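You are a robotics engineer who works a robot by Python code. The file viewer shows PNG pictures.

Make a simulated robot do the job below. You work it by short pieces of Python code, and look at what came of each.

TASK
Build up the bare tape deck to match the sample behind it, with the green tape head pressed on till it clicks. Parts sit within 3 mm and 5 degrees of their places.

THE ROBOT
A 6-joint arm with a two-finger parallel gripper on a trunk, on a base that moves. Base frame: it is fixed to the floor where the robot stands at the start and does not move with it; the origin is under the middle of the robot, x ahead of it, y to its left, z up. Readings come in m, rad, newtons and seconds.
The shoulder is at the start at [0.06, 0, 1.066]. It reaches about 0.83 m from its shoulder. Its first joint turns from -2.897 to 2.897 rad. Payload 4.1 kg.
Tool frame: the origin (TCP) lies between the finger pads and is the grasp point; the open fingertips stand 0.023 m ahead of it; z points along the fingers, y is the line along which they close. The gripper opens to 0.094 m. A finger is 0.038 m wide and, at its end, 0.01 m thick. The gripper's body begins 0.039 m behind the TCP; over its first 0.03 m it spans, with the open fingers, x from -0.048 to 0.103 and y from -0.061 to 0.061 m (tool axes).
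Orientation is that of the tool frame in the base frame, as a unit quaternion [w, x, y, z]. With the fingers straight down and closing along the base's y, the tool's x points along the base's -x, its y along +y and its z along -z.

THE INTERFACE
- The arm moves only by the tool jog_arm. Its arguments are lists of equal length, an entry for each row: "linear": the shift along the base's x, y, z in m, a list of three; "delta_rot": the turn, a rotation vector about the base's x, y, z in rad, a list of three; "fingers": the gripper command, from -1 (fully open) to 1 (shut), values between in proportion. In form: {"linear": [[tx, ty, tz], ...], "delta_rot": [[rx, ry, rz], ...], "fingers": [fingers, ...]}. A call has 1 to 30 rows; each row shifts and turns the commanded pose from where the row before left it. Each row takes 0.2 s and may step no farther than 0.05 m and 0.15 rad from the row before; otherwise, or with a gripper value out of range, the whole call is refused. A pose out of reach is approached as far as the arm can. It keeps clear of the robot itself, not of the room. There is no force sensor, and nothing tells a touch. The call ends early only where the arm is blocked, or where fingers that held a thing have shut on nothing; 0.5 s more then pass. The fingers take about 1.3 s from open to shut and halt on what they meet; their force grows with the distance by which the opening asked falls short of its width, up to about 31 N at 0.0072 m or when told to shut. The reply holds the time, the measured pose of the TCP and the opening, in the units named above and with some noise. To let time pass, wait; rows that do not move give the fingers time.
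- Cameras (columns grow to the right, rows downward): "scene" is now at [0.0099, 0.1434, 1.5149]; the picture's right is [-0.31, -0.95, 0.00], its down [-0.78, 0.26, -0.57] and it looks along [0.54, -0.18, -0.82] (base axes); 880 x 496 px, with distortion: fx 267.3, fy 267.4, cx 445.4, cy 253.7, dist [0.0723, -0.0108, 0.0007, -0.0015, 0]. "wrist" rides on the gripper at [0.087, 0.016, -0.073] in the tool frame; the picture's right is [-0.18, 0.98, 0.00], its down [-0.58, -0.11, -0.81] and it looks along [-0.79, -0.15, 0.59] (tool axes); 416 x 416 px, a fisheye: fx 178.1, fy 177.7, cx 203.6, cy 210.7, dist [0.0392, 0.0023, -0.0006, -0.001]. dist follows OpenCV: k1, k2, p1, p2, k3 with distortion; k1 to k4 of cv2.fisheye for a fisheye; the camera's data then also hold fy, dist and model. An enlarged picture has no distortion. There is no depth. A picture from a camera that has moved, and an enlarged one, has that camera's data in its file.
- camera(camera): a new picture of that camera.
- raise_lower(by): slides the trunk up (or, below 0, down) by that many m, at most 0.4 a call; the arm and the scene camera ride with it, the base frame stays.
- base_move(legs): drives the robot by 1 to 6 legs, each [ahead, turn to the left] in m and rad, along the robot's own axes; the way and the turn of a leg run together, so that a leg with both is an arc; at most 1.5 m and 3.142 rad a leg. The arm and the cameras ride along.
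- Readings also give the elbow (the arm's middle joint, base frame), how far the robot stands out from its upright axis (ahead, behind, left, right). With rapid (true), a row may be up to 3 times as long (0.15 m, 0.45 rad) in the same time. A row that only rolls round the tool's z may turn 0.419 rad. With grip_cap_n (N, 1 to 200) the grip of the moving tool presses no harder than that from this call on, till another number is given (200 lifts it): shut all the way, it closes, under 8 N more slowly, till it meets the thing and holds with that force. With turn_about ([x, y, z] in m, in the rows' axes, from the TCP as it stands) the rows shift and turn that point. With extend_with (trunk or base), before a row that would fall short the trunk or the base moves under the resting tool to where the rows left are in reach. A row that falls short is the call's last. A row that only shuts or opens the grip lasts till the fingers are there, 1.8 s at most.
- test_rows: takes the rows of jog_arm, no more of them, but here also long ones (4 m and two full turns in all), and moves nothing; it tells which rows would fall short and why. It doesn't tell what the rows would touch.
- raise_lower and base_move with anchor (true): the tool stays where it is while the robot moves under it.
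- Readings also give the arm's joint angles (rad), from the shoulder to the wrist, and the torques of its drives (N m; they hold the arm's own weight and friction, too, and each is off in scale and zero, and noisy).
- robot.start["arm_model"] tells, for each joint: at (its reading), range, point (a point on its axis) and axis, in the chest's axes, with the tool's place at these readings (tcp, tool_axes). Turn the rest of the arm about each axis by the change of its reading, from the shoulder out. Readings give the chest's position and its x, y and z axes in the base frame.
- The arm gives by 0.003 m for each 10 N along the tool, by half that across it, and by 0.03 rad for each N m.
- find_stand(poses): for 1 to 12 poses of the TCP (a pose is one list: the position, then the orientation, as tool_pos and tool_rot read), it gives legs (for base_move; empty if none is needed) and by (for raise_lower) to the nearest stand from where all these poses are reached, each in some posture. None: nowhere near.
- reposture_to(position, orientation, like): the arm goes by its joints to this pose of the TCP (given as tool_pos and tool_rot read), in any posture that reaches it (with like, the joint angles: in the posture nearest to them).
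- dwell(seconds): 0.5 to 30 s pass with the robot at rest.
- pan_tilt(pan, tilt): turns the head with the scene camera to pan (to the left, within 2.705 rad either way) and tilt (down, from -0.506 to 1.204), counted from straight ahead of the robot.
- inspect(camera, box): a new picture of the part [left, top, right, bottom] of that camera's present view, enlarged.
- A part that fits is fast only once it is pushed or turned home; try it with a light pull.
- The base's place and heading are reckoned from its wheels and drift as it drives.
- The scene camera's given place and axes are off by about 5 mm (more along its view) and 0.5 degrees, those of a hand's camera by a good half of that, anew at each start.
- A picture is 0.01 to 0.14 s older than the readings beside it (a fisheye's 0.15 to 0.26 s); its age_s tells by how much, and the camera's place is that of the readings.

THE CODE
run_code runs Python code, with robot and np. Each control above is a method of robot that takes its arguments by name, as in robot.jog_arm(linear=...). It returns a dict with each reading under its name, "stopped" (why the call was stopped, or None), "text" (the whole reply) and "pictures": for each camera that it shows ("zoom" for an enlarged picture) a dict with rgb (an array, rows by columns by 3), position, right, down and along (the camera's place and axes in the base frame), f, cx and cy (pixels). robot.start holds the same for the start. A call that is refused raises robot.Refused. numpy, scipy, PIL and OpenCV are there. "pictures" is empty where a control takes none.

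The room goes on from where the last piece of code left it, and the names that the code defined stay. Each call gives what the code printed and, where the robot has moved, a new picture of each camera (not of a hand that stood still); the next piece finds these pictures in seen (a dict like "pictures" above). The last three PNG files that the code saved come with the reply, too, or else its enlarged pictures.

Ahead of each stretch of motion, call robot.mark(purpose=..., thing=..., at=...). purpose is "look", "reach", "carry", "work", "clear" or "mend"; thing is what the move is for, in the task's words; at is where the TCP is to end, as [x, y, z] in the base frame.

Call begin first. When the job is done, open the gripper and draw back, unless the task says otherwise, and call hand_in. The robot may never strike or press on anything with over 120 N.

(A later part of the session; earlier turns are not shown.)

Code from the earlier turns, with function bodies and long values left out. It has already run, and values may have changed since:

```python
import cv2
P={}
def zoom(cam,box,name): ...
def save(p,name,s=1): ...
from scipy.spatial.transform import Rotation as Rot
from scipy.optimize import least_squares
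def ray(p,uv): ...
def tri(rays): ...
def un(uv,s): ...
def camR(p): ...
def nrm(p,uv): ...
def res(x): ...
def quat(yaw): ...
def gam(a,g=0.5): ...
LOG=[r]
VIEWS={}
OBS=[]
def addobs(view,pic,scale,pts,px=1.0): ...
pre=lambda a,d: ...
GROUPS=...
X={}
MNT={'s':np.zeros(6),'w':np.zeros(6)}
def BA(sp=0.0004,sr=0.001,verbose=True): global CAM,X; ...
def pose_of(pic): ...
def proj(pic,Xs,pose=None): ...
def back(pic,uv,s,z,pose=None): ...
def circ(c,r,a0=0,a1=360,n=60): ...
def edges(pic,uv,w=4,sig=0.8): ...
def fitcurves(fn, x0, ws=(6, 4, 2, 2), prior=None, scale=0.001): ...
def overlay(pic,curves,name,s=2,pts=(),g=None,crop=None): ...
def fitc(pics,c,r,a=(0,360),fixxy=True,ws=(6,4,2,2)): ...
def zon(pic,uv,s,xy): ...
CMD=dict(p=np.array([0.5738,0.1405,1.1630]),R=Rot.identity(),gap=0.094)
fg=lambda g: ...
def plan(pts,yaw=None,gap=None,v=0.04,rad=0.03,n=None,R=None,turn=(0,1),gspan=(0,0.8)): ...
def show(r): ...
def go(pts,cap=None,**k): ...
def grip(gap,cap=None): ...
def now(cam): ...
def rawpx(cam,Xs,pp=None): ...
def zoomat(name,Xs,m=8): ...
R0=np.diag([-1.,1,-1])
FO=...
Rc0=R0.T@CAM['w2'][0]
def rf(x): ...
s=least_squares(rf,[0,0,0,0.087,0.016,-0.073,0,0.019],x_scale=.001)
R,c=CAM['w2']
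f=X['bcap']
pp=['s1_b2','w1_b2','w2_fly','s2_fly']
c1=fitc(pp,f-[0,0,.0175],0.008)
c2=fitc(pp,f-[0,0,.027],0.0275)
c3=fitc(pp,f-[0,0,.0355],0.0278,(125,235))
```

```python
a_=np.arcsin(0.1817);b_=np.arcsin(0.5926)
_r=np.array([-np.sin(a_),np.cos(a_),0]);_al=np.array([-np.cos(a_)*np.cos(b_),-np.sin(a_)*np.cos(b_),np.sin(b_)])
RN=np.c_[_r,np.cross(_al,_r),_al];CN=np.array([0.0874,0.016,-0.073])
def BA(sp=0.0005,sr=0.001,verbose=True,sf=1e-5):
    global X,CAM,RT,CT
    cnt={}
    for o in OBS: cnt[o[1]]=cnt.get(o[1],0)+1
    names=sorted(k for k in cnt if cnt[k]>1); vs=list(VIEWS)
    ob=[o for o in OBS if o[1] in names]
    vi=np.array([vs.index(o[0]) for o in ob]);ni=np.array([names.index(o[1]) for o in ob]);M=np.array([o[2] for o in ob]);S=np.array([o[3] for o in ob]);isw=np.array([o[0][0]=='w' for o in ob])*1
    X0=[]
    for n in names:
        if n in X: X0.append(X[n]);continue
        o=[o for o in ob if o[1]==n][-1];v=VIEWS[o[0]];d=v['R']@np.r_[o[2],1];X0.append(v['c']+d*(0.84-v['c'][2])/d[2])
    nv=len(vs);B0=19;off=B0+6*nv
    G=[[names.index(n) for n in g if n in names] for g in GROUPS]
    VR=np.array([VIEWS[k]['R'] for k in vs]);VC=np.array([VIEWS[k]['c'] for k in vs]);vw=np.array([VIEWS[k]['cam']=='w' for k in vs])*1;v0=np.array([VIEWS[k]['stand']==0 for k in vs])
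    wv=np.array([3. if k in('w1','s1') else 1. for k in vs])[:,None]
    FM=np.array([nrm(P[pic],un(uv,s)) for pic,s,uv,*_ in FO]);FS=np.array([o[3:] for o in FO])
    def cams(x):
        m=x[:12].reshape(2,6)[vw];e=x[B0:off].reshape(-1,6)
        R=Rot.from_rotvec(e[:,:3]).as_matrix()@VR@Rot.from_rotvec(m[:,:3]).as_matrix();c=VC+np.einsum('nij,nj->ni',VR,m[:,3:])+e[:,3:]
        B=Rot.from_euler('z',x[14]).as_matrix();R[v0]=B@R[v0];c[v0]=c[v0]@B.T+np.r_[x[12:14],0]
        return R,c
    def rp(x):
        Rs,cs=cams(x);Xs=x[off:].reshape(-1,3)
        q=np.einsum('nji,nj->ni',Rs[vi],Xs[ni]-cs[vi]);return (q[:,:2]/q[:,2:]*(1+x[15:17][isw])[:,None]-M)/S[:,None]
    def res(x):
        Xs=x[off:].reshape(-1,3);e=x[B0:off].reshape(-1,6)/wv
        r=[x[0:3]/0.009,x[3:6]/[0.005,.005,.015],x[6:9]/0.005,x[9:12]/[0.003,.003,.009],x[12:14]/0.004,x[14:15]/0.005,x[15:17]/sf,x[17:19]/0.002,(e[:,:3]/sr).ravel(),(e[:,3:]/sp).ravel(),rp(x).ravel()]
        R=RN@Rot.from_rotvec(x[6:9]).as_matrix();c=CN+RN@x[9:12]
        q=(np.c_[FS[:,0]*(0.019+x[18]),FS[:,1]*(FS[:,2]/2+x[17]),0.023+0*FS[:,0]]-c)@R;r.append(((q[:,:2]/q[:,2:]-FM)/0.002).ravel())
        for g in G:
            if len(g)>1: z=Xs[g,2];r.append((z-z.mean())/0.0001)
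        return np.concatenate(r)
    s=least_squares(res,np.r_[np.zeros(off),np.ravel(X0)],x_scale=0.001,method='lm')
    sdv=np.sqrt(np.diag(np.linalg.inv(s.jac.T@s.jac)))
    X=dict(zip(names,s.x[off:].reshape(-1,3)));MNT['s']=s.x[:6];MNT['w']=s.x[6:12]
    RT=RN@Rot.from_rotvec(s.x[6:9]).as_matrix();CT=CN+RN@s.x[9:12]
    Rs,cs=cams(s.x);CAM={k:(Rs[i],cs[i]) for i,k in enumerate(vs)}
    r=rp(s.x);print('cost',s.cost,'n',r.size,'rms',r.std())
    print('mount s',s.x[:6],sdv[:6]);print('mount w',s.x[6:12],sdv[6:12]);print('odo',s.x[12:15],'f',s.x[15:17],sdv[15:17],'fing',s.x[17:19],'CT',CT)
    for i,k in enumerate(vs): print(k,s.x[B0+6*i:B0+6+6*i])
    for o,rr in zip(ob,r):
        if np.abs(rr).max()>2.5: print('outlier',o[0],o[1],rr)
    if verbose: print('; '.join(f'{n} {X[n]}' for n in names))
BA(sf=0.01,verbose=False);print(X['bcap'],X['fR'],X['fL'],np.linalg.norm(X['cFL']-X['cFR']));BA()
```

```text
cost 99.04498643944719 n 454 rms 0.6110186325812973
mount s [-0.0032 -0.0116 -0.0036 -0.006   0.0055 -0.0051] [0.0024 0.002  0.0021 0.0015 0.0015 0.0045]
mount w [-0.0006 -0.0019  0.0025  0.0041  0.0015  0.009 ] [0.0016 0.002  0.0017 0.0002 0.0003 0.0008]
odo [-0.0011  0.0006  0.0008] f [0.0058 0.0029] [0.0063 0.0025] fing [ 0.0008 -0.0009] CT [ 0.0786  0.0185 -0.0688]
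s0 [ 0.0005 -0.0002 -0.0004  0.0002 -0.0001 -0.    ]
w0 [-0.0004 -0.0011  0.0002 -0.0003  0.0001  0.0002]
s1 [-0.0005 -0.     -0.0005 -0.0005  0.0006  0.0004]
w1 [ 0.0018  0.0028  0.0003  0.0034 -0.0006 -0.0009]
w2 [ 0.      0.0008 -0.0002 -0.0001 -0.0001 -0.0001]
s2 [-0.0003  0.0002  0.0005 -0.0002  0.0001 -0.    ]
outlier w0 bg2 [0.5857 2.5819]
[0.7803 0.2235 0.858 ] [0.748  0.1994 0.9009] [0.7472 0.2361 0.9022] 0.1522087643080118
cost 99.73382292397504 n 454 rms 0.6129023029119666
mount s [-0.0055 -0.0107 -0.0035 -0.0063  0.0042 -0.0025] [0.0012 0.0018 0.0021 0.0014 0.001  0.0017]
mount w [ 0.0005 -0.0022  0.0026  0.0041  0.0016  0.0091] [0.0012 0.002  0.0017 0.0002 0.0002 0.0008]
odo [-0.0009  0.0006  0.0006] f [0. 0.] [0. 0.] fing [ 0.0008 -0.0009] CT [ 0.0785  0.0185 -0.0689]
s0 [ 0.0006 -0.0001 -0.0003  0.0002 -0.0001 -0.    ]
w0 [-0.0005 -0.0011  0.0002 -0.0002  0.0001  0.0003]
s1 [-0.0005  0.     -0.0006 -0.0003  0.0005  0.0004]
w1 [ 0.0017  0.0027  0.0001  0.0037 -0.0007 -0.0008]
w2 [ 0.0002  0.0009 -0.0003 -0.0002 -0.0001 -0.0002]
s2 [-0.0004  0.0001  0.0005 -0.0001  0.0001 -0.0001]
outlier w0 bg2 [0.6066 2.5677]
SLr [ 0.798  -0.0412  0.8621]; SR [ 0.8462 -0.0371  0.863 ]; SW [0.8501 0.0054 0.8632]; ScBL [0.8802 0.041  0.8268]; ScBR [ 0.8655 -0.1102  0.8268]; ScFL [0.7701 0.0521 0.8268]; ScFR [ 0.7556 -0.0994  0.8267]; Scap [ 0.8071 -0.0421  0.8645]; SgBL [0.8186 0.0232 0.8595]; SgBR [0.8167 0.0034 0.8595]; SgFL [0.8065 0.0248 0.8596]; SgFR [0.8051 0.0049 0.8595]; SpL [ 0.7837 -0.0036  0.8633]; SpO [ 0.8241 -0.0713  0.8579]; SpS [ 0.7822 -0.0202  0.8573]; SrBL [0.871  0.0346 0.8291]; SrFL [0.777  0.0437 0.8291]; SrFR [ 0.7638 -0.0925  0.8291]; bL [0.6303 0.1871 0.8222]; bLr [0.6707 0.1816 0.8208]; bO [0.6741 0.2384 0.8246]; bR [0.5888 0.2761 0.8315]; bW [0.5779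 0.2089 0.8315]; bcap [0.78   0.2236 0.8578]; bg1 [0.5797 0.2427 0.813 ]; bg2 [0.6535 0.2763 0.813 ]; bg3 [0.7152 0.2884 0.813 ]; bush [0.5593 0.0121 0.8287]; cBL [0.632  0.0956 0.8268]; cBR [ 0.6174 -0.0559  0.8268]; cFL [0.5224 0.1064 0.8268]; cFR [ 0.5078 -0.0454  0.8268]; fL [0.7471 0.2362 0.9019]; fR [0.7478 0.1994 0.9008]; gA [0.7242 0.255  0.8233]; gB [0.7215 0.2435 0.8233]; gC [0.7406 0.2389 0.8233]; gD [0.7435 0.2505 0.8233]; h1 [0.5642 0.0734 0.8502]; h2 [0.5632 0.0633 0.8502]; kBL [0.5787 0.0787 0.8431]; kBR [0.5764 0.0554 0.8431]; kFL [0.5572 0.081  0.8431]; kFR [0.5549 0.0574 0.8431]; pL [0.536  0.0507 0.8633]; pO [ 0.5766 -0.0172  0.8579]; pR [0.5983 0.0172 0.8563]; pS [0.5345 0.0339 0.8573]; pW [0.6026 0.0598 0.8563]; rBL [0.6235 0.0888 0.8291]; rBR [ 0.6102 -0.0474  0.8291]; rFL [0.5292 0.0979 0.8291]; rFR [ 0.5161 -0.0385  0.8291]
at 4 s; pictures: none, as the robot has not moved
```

```python
def tool_from(pose):
    R,c=pose;Rt=R@RT.T;return Rt,c-Rt@CT
def prtool(pose,lab=''):
    Rt,t=tool_from(pose);print(lab,'tcp',t,'rot',Rot.from_matrix(Rt@R0).as_rotvec());return t
CMD['p']=prtool(CAM['w2'])
T=[0.780,0.2236,0.8553]
robot.mark(purpose='reach',thing='flywheel',at=T)
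r=go([[0.780,0.2236,0.895],T],gap=0.027,v=0.02)
prtool(now('wrist')[1],'given')
zoom('wrist',[135,95,250,215],'w3_fly');save(gam(P['w3_fly']['rgb'],.6),'w3_fly',2.5)
zoom('wrist',[195,40,260,125],'w3_g');save(gam(P['w3_g']['rgb'],.6),'w3_g',2.5)
zoom('scene',[338,215,400,256],'s3_fly');save(gam(P['s3_fly']['rgb'],.7),'s3_fly',1.5)
```

```text
tcp [0.7645 0.2184 0.9259] rot [-0.0005  0.0017 -0.0004]
stopped None t 5.8 cmd [0.78   0.2236 0.8553] pos [0.7787, 0.2221, 0.8558] rot [-0.002, -0.001, 1.0, -0.001] gap 0.0274
 q [-0.382, 1.072, 0.0, 1.068, 0.0, 1.005, 0.382] tau [-0.16, -19.57, -0.22, -6.1, 0.09, -0.11, 0.04] trunk [-0.496, 0.094]
["joints allow a turn about the tool's z of: [2.618, -3.316]"]
given tcp [0.7791 0.2232 0.8563] rot [-0.0018  0.0033 -0.0017]
at 6 s; pictures: scene, wrist, w3_fly.png, w3_g.png, s3_fly.png
```

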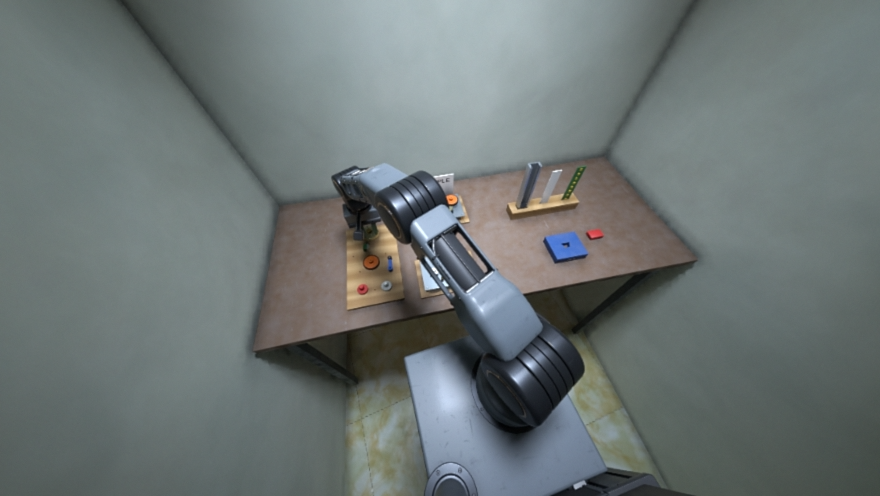

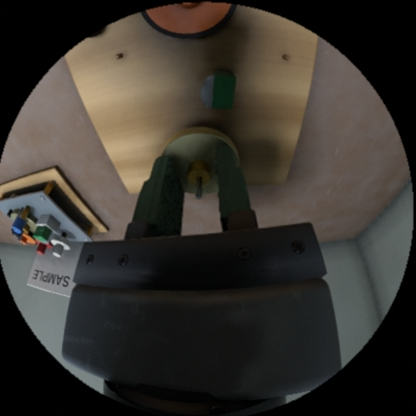

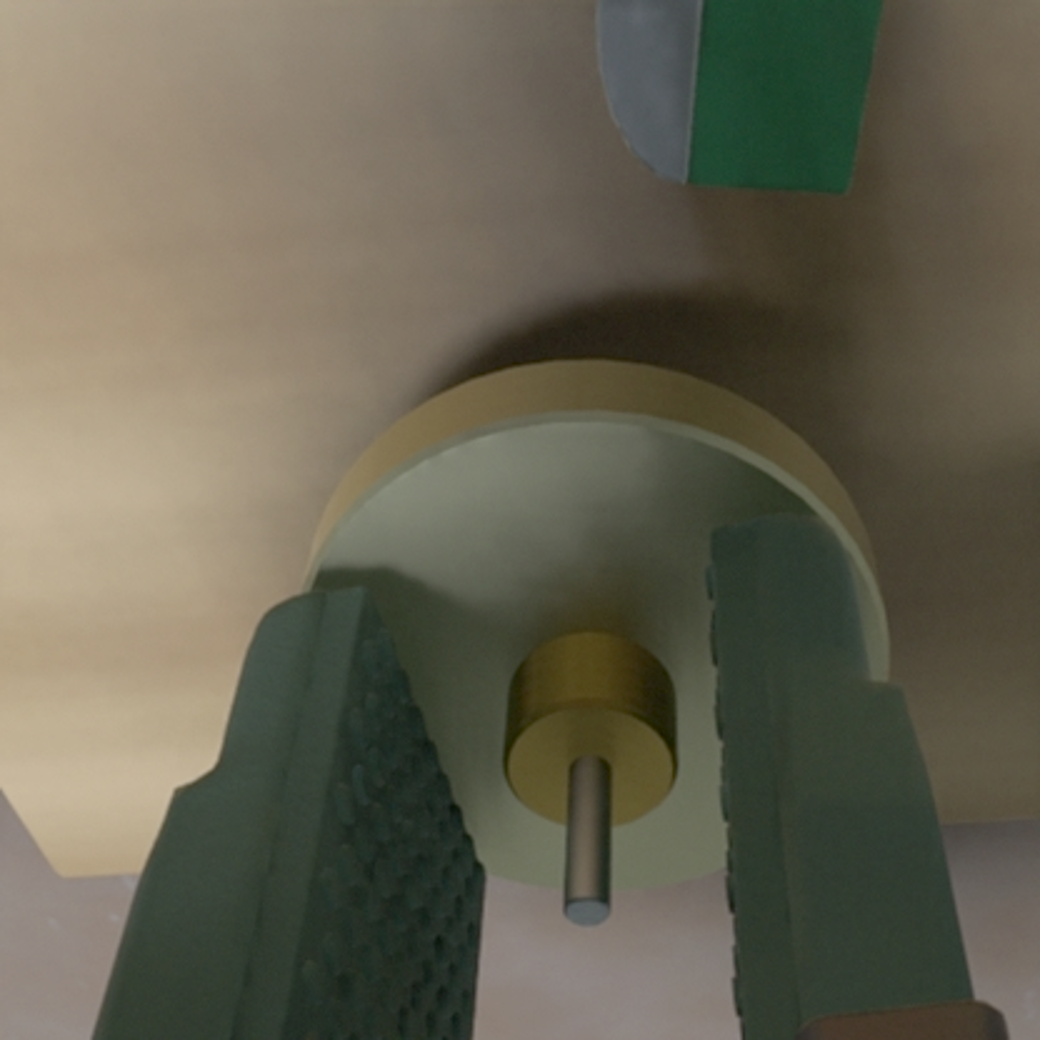

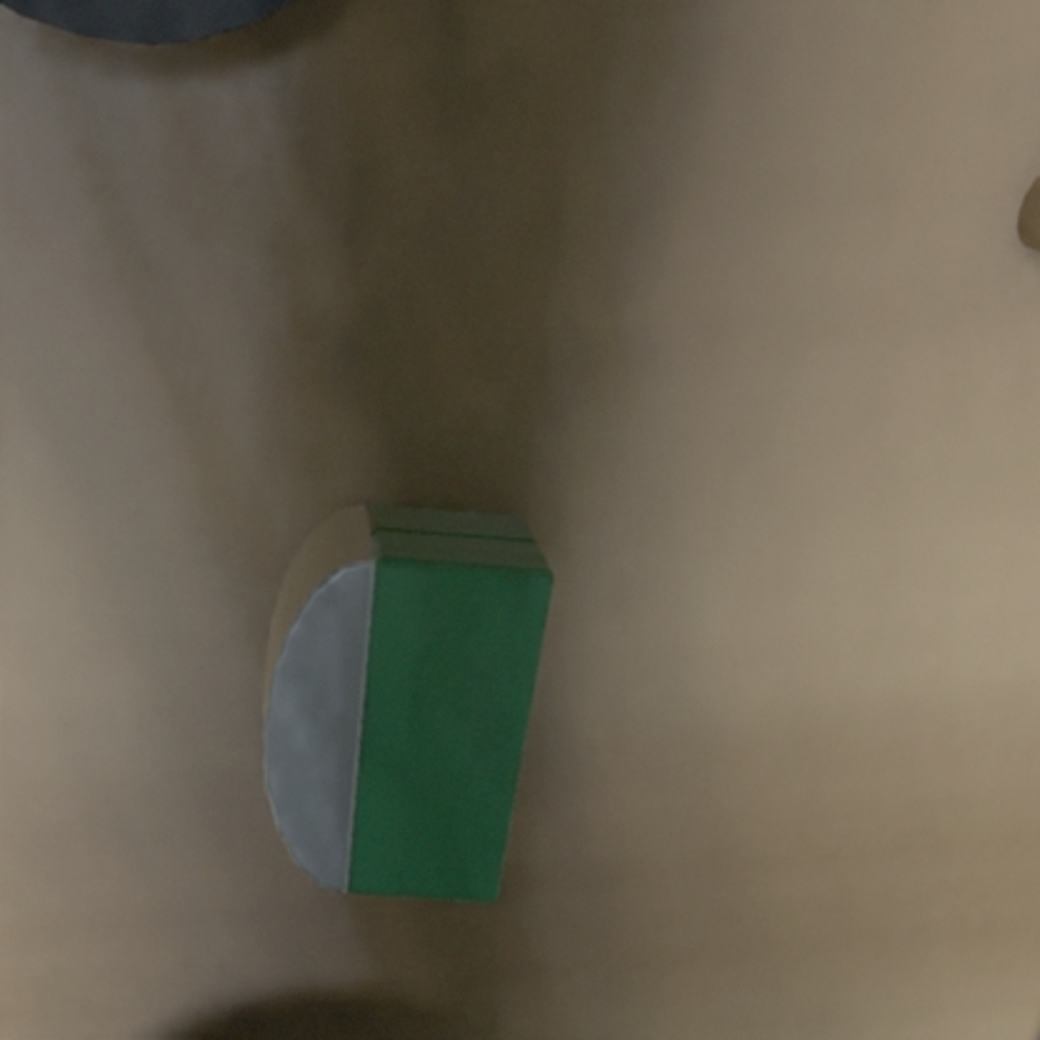

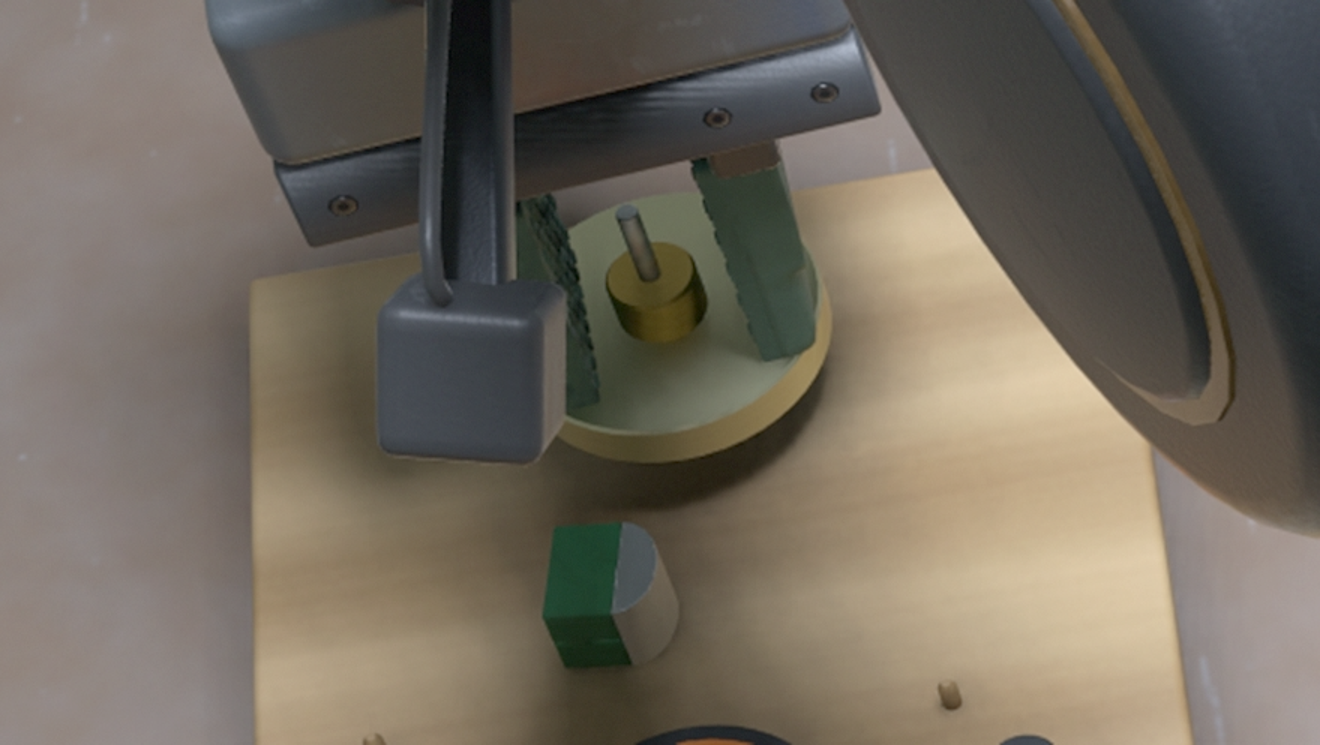

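```python
addobs('w3','w3_fly',2.5,dict(bcap=(587.5,913)),1.5)
addobs('w3','w3_g',2.5,dict(gA=(554,570),gB=(376,560),gC=(347,892),gD=(498,901)),2)
FO+=[('w3_fly',2.5,(364,586),1,-1,.0274),('w3_fly',2.5,(485,868),-1,-1,.0274),('w3_fly',2.5,(711,533),1,1,.0274)]
def pnp(view,sp=0.001,sr=0.002):
    v=VIEWS[view];m=MNT[view[0]];R_=v['R']@Rot.from_rotvec(m[:3]).as_matrix();c_=v['c']+v['R']@m[3:]
    ob=[o for o in OBS if o[0]==view and o[1] in X]
    def res(x):
        R=Rot.from_rotvec(x[:3]).as_matrix()@R_;q=(np.array([X[o[1]] for o in ob])-c_-x[3:])@R
        return np.r_[x[:3]/sr,x[3:]/sp,((q[:,:2]/q[:,2:]-[o[2] for o in ob])/np.array([o[3] for o in ob])[:,None]).ravel()]
    s=least_squares(res,np.zeros(6),x_scale=.001);CAM[view]=(Rot.from_rotvec(s.x[:3]).as_matrix()@R_,c_+s.x[3:]);print(view,s.x,'rms',s.fun[6:].std(),abs(s.fun[6:]).max());return prtool(CAM[view])
pnp('w3')
def HAND(): return (R0@RT,R0@CT)   # camera in the upright hand frame (x ahead, y left, z up, origin TCP)
def partcurves(model,x,pic,pose):
    R=Rot.from_rotvec([x[3],x[4],0]).as_matrix()
    return [(pic,proj(pic,circ([0,0,z],r,a0,a1,max(8,int(abs(a1-a0)*r*15)))@R.T+x[:3],pose)) for z,r,a0,a1 in model]
def fitpart(model,x0,pic,tilt=0.02,ws=(8,5,3,2),pose=None,draw=True):
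    pose=pose or HAND()
    x,m,n=fitcurves(lambda x:partcurves(model,x,pic,pose),x0,ws,prior=lambda x:x[3:5]/tilt*0.3)
    print('part',x,round(m,2),n)
    if draw: overlay(pic,[c[1] for c in partcurves(model,x,pic,pose)],'o_'+pic,2.5,g=.6)
    return x
f=X['bcap'];pp=['w2_fly','w3_fly','w1_b2']
for z,r_,a in ((-.036,.028,(125,235)),(-.0282,.028,(125,235)),(-.0272,.027,(125,235)),(-.0177,.0075,(125,235)),(-.0272,.008,(125,235)),(-.0183,.008,(30,90)),(-.0183,.008,(-110,-50))):
    c=fitc(pp,f+[0,0,z],r_,a,ws=(2,1.5,1.5));print('   dz',c[2]-f[2])
FLY=[(0,.028,125,225),(.008,.028,125,225),(.0088,.008,100,240),(.0178,.008,25,80),(.0178,.008,-100,-45),(.0355,.002,-100,80)]
xf=fitpart(FLY,[0.001,0,-0.034,0,0],'w3_fly',ws=(4,3,2,1.5))
```

```text
w3 [-0.0001 -0.0006  0.0001  0.0002 -0.0003  0.0019] rms 0.40557330499998767 1.0074098436745944
 tcp [0.7794 0.2229 0.8583] rot [-0.0019  0.0027 -0.0016]
[0.78   0.2236 0.822  0.028 ] 0.13 179
   dz -0.03579391538238863
[0.78   0.2236 0.8301 0.0281] 0.11 107
   dz -0.02775718438005703
[0.78   0.2236 0.8307 0.0275] 0.16 169
   dz -0.027127043364228443
[0.78   0.2236 0.84   0.0079] 0.17 160
   dz -0.017839579878036527
[0.78   0.2236 0.8311 0.0078] 0.23 178
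   dz -0.026749164690533234
[0.78   0.2236 0.8404 0.008 ] 0.2 180
   dz -0.017442608420633943
[0.78   0.2236 0.8401 0.0081] 0.18 160
   dz -0.017690576797176782
part [-0.0003  0.0016 -0.0356  0.0668  0.0549] 0.36 106
at 6 s; pictures: o_w3_fly.png
```

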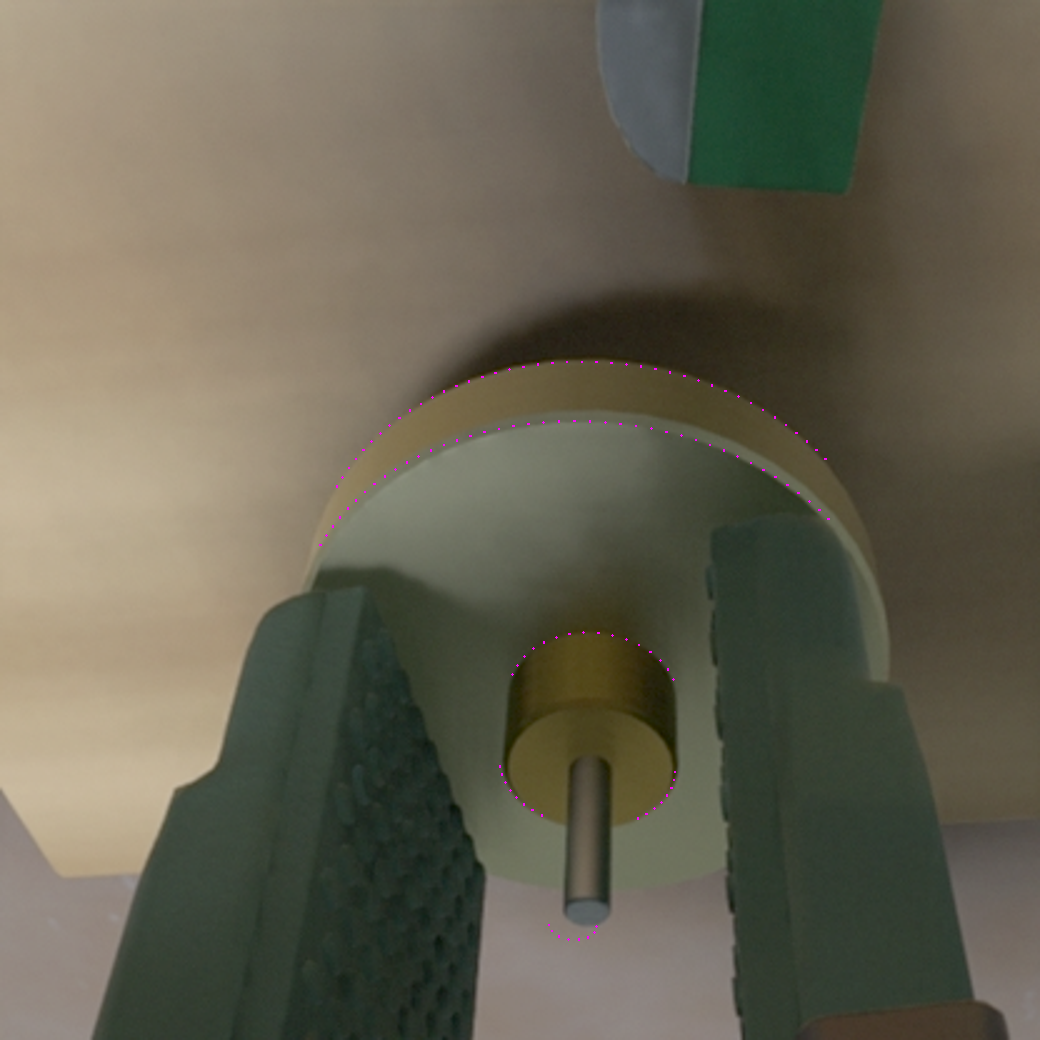

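```python
prtool(now('wrist')[1],'given')
del VIEWS['w3'];OBS[:]=[o for o in OBS if o[0]!='w3'];del CAM['w3']
P['w3_old']=P['w3_fly']
zoom('wrist',[135,95,250,215],'w3_fly');save(gam(P['w3_fly']['rgb'],.6),'w3_fly',2.5)
zoom('wrist',[195,40,260,125],'w3_g');save(gam(P['w3_g']['rgb'],.6),'w3_g',2.5)
zoom('wrist',[15,195,80,255],'w3_samp');save(P['w3_samp'],'w3_samp',2.5)
```

```text
given tcp [0.7791 0.2232 0.8563] rot [-0.0018  0.0033 -0.0017]
at 6 s; pictures: w3_fly.png, w3_g.png, w3_samp.png
```

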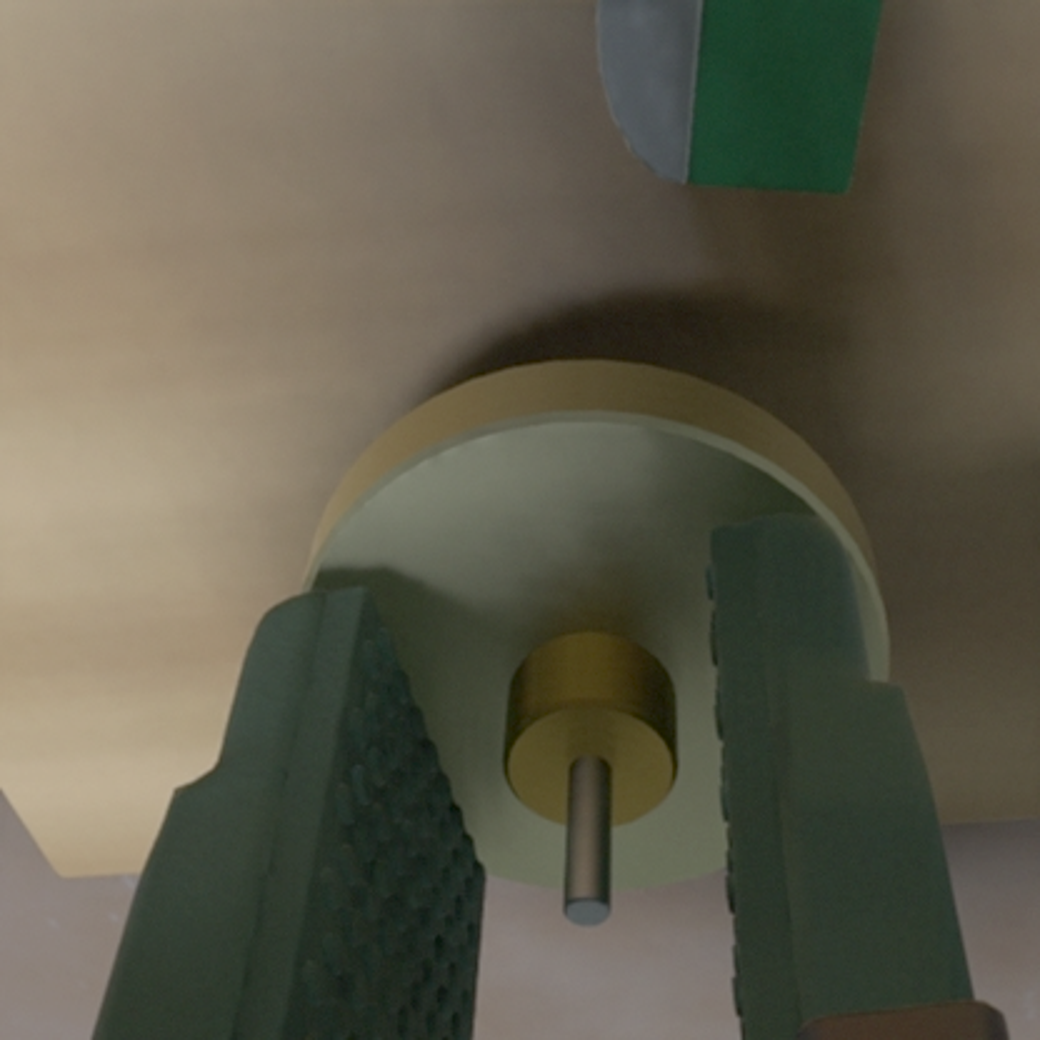

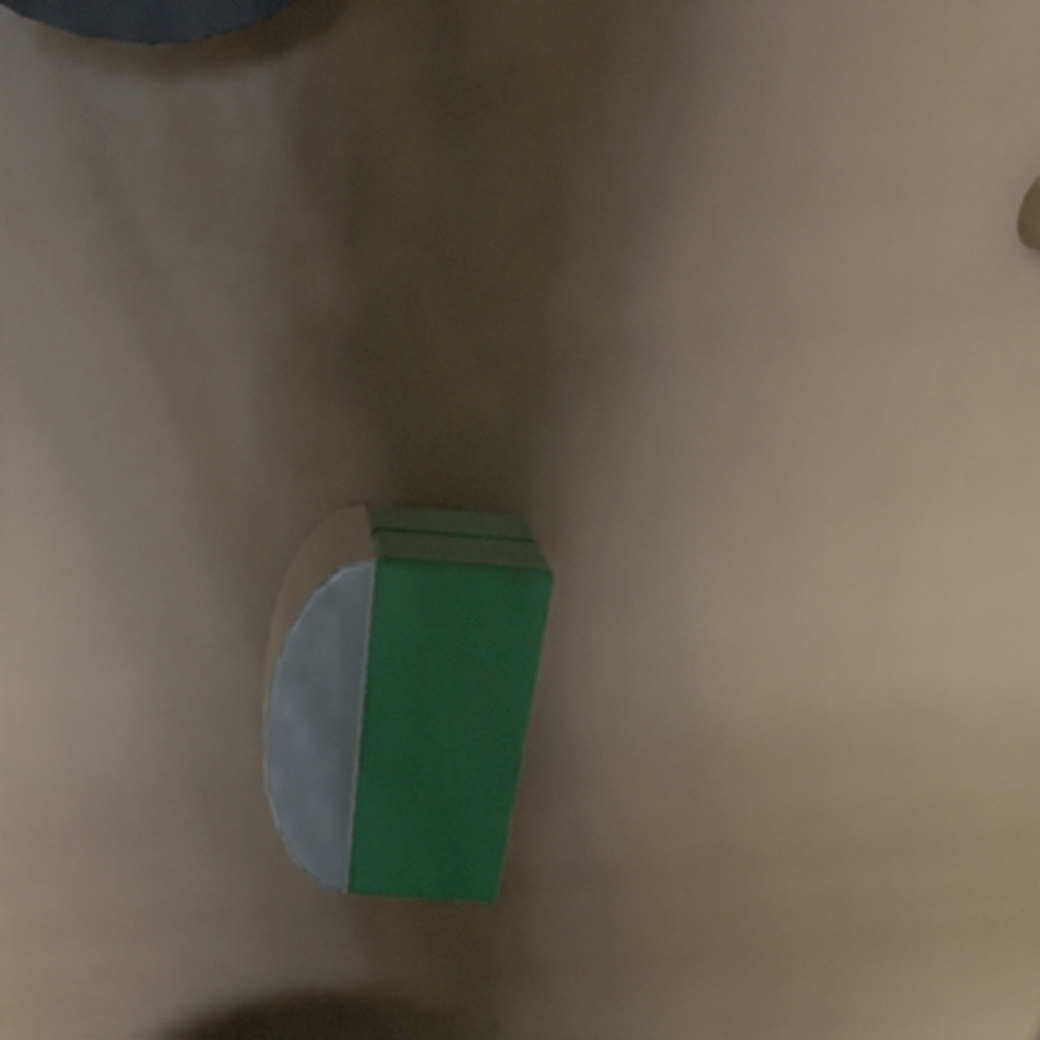

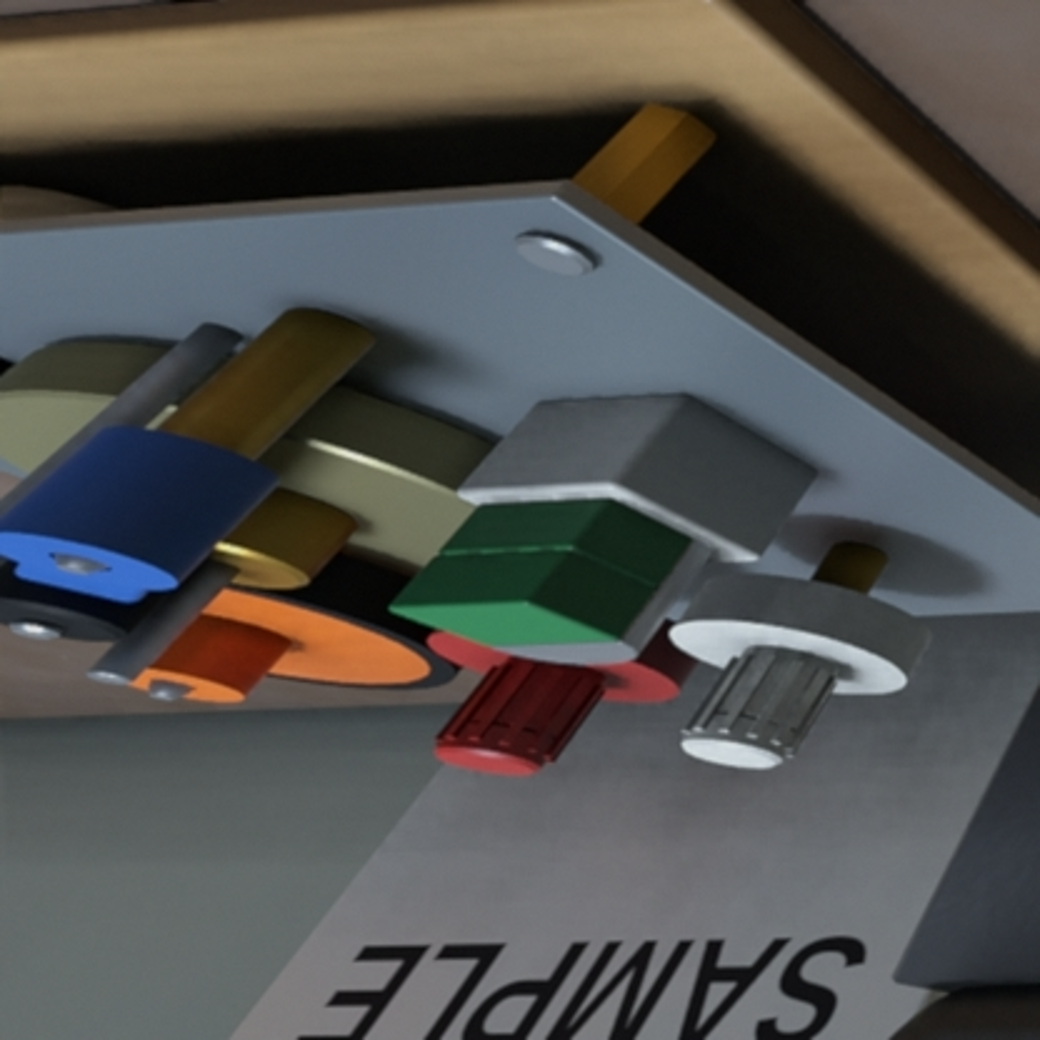

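```python
ps=CAM['s2']
print('scene check',(proj('s3_fly',[X['gA'],X['gD'],X['bcap']],ps)+.5)*1.5-.5,'seen (543,618) (555,527) (627,212)')
for z in (0.8563,0.8583): print(z,(proj('s3_fly',[[0.7793-.0181,0.223-.0145,z-.023],[0.7793-.0181,0.223+.0145,z-.023]],ps)+.5)*1.5-.5,'seen (763,361) (600,401)')
addobs('w3','w3_fly',2.5,dict(bcap=(587.5,913)),1.5)
addobs('w3','w3_g',2.5,dict(gA=(554,570),gB=(376,560),gC=(347,892),gD=(498,901)),2)
addobs('w3','w3_samp',2.5,pre('S',dict(rFL=(555,258),cFL=(555,197),pL=(75,569),Lr=(33,633),cap=(110,680),pO=(166,696),W=(731,752),R=(490,760),gFR=(388,611),gFL=(526,602),gBL=(618,644),gBR=(482,649))),2)
pnp('w3')
r=robot.dwell(seconds=0.5);show(r);prtool(now('wrist')[1],'given')
zoom('wrist',[135,95,250,215],'w4_fly');save(gam(P['w4_fly']['rgb'],.6),'w4_fly',2.5)
zoom('wrist',[195,40,260,125],'w4_g');zoom('wrist',[15,195,80,255],'w4_samp')
def track(p0,p1,uv,h=10):
    a=cv2.cvtColor(P[p0]['rgb'],cv2.COLOR_RGB2GRAY);b=cv2.cvtColor(P[p1]['rgb'],cv2.COLOR_RGB2GRAY)
    o,st,_=cv2.calcOpticalFlowPyrLK(a,b,np.float32(uv).reshape(-1,1,2),None,winSize=(2*h+1,2*h+1),maxLevel=2);return o[:,0]
for sfx,ks in (('fly',['bcap']),('g',['gA','gB','gC','gD']),('samp',['SrFL','ScFL','SpL','SLr','Scap','SpO','SW','SR','SgFR','SgFL'])):
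    p0=P['w3_'+sfx];uv=np.array([[o[2] for o in OBS if o[:2]==('w3',k)][0]*p0['f']+[p0['cx'],p0['cy']] for k in ks]);n=track('w3_'+sfx,'w4_'+sfx,uv);print(n-uv)
    addobs('w4','w4_'+sfx,1,dict(zip(ks,n)),0.8)
pnp('w4')
```

```text
scene check [[543.2931 617.1125]
 [554.1546 525.8766]
 [628.0457 211.5763]] seen (543,618) (555,527) (627,212)
0.8563 [[762.2472 357.7178]
 [599.1504 397.3678]] seen (763,361) (600,401)
0.8583 [[759.7407 350.7204]
 [596.3173 390.4073]] seen (763,361) (600,401)
w3 [-0.0003  0.0005  0.0003  0.0003 -0.0003  0.002 ] rms 0.8061071474615649 2.7209898480310777
 tcp [0.7794 0.2229 0.8583] rot [-0.0021  0.0038 -0.0014]
stopped None t 6.3 cmd [0.78   0.2236 0.8553] pos [0.7787, 0.2221, 0.8558] rot [-0.001, -0.001, 1.0, -0.001] gap 0.0274
 q [-0.382, 1.072, 0.0, 1.07, 0.0, 1.004, 0.382] tau [0.03, -19.76, -0.15, -6.1, 0.1, -0.21, 0.01] trunk [-0.496, 0.094]
given tcp [0.779  0.2233 0.8563] rot [-0.0012  0.0019 -0.0017]
[[-1.4422 11.7389]]
[[-0.2748 -0.3649]
 [-1.5077  0.5296]
 [-1.2752  4.8521]
 [-4.9852 -4.1142]]
[[-12.2457   8.6375]
 [-12.7883   8.4414]
 [-15.4515  11.0192]
 [-12.0551  11.8557]
 [-12.9164  10.7681]
 [-11.4574   9.3929]
 [ -7.7847   8.9188]
 [ -9.0199   9.1997]
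 [-10.3362   9.6759]
 [-10.8538  10.5552]]
w4 [ 0.0024 -0.0005 -0.0012  0.0011 -0.0001 -0.0011] rms 2.0970228465145473 8.143860044667896
 tcp [0.7801 0.2232 0.8553] rot [ 0.0012  0.0015 -0.0029]
at 6 s; pictures: scene, wrist, w4_fly.png
```

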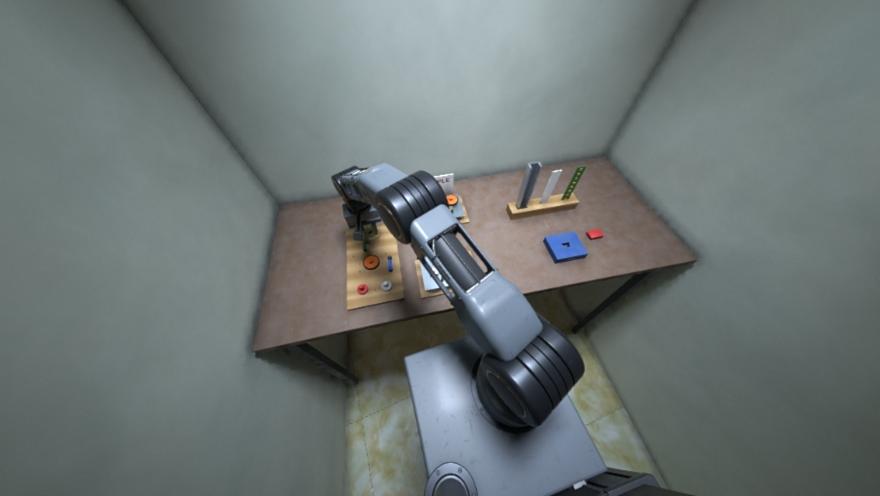

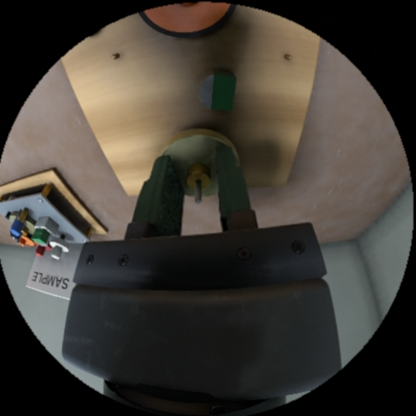

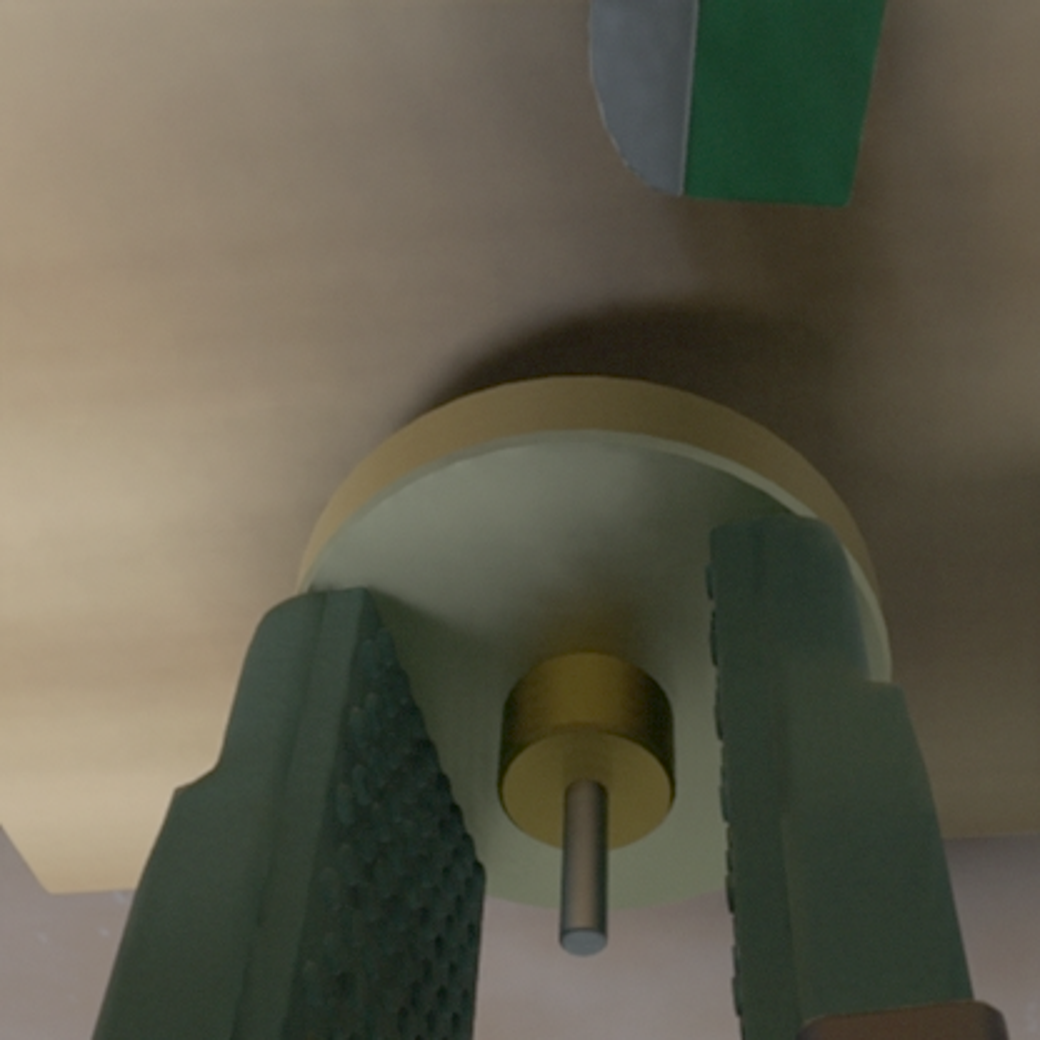

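```python
import inspect as _i
OBS[:]=[o for o in OBS if o[1] not in('fR','fL') and o[:2]!=('w4','gD')]
LOOSE={'w1':10,'s1':3,'w2':10,'w3':10}
def BA(sp=0.0005,sr=0.001,verbose=True,sf=1e-5):
    global X,CAM,RT,CT
    cnt={}
    for o in OBS: cnt[o[1]]=cnt.get(o[1],0)+1
    names=sorted(k for k in cnt if cnt[k]>1); vs=list(VIEWS)
    ob=[o for o in OBS if o[1] in names]
    vi=np.array([vs.index(o[0]) for o in ob]);ni=np.array([names.index(o[1]) for o in ob]);M=np.array([o[2] for o in ob]);S=np.array([o[3] for o in ob]);isw=np.array([o[0][0]=='w' for o in ob])*1
    X0=[]
    for n in names:
        if n in X: X0.append(X[n]);continue
        o=[o for o in ob if o[1]==n][-1];v=VIEWS[o[0]];d=v['R']@np.r_[o[2],1];X0.append(v['c']+d*(0.84-v['c'][2])/d[2])
    nv=len(vs);B0=19;off=B0+6*nv
    G=[[names.index(n) for n in g if n in names] for g in GROUPS]
    VR=np.array([VIEWS[k]['R'] for k in vs]);VC=np.array([VIEWS[k]['c'] for k in vs]);vw=np.array([VIEWS[k]['cam']=='w' for k in vs])*1;v0=np.array([VIEWS[k]['stand']==0 for k in vs])
    wv=np.array([[min(2,LOOSE.get(k,1))]*3+[LOOSE.get(k,1)]*3 for k in vs])
    FM=np.array([nrm(P[pic],un(uv,s)) for pic,s,uv,*_ in FO]);FS=np.array([o[3:] for o in FO])
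    def cams(x):
        m=x[:12].reshape(2,6)[vw];e=x[B0:off].reshape(-1,6)
        R=Rot.from_rotvec(e[:,:3]).as_matrix()@VR@Rot.from_rotvec(m[:,:3]).as_matrix();c=VC+np.einsum('nij,nj->ni',VR,m[:,3:])+e[:,3:]
        B=Rot.from_euler('z',x[14]).as_matrix();R[v0]=B@R[v0];c[v0]=c[v0]@B.T+np.r_[x[12:14],0]
        return R,c
    def rp(x):
        Rs,cs=cams(x);Xs=x[off:].reshape(-1,3)
        q=np.einsum('nji,nj->ni',Rs[vi],Xs[ni]-cs[vi]);return (q[:,:2]/q[:,2:]*(1+x[15:17][isw])[:,None]-M)/S[:,None]
    def res(x):
        Xs=x[off:].reshape(-1,3);e=x[B0:off].reshape(-1,6)/wv
        r=[x[0:3]/0.009,x[3:6]/[0.005,.005,.015],x[6:9]/0.005,x[9:12]/[0.003,.003,.009],x[12:14]/0.004,x[14:15]/0.005,x[15:17]/sf,x[17:19]/0.002,(e[:,:3]/sr).ravel(),(e[:,3:]/sp).ravel(),rp(x).ravel()]
        R=RN@Rot.from_rotvec(x[6:9]).as_matrix();c=CN+RN@x[9:12]
        q=(np.c_[FS[:,0]*(0.019+x[18]),FS[:,1]*(FS[:,2]/2+x[17]),0.023+0*FS[:,0]]-c)@R;r.append(((q[:,:2]/q[:,2:]-FM)/0.002).ravel())
        for g in G:
            if len(g)>1: z=Xs[g,2];r.append((z-z.mean())/0.0001)
        return np.concatenate(r)
    s=least_squares(res,np.r_[np.zeros(off),np.ravel(X0)],x_scale=0.001,method='lm')
    sdv=np.sqrt(np.diag(np.linalg.inv(s.jac.T@s.jac)))
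    X=dict(zip(names,s.x[off:].reshape(-1,3)));MNT['s']=s.x[:6];MNT['w']=s.x[6:12]
    RT=RN@Rot.from_rotvec(s.x[6:9]).as_matrix();CT=CN+RN@s.x[9:12]
    Rs,cs=cams(s.x);CAM={k:(Rs[i],cs[i]) for i,k in enumerate(vs)}
    r=rp(s.x);print('cost',s.cost,'n',r.size,'rms',r.std())
    print('mount s',s.x[:6],sdv[:6]);print('mount w',s.x[6:12],sdv[6:12]);print('odo',s.x[12:15],'f',s.x[15:17],sdv[15:17],'fing',s.x[17:19],'CT',CT,'deck',np.linalg.norm(X['cFL']-X['cFR']),np.linalg.norm(X['cFL']-X['cBL']))
    for i,k in enumerate(vs): print(k,s.x[B0+6*i:B0+6+6*i])
    for o,rr in zip(ob,r):
        if np.abs(rr).max()>2.8: print('outlier',o[0],o[1],rr)
    if verbose: print('; '.join(f'{n} {X[n]}' for n in names))
BA(verbose=False);prtool(CAM['w4']);print(X['bcap'],X['bush'])
```

```text
cost 112.98346775867819 n 508 rms 0.6145346503287012
mount s [-0.0062 -0.0113 -0.0032 -0.0067  0.0032  0.0001] [0.0012 0.0018 0.0021 0.0014 0.001  0.0016]
mount w [ 0.0009 -0.002   0.003   0.0041  0.0018  0.0091] [0.0012 0.0019 0.0016 0.0002 0.0002 0.0006]
odo [0.0005 0.0006 0.0009] f [-0.  0.] [0. 0.] fing [ 0.0008 -0.0011] CT [ 0.0784  0.0185 -0.0691] deck 0.15162230415776973 0.10936042725576317
s0 [ 0.0004 -0.0001 -0.0003  0.0001 -0.     -0.0001]
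w0 [-0.0004 -0.0009  0.0003 -0.0001  0.0001  0.0001]
s1 [-0.0006  0.0001 -0.0003  0.      0.0006  0.0003]
w1 [ 0.0016  0.0032  0.0004  0.0043 -0.0004 -0.0011]
w2 [-0.0008  0.0012 -0.0001 -0.001   0.      0.0007]
s2 [-0.0001  0.0001  0.0005 -0.0001  0.      0.    ]
w3 [-0.0002  0.0006  0.0007 -0.0007 -0.0004  0.0035]
w4 [ 0.0002 -0.0001 -0.0004  0.     -0.0001 -0.0001]
 tcp [0.7791 0.2231 0.8563] rot [-0.0009  0.0018 -0.0021]
[0.7787 0.2237 0.8597] [0.5594 0.0134 0.8309]
at 6 s; pictures: none, as the robot has not moved
```

```python
CMD['p']=prtool(CAM['w4'])
FLY=[(0,.028,125,225),(.0091,.0078,100,240),(.0183,.008,25,80),(.0183,.008,-100,-45),(.0355,.002,-100,80)]
xf0=fitpart(FLY,[-0.0004,0.0006,-0.0324,0,0],'w4_fly',ws=(3,2,1.5),draw=False)
robot.mark(purpose='reach',thing='flywheel',at=CMD['p'].tolist())
r=grip(0.0)
zoom('wrist',[135,95,250,215],'w5_fly')
xf=fitpart(FLY,xf0,'w5_fly',ws=(4,3,2,1.5))
```

```text
tcp [0.7791 0.2231 0.8563] rot [-0.0009  0.0018 -0.0021]
part [ 0.0002  0.0005 -0.033   0.0024  0.0115] 0.11 84
stopped None t 7.0 cmd [0.7791 0.2231 0.8563] pos [0.7789, 0.2223, 0.856] rot [0.0, 0.0, 1.0, 0.0] gap 0.0149
 q [-0.382, 1.07, 0.0, 1.072, 0.002, 1.0, 0.382] tau [0.24, -19.32, -0.21, -6.01, 0.0, -0.02, 0.01] trunk [-0.496, 0.094]
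["joints allow a turn about the tool's z of: [2.618, -3.316]"]
part [ 0.0001 -0.0003 -0.033  -0.0002  0.0074] 0.13 71
at 7 s; pictures: scene, wrist, o_w5_fly.png
```

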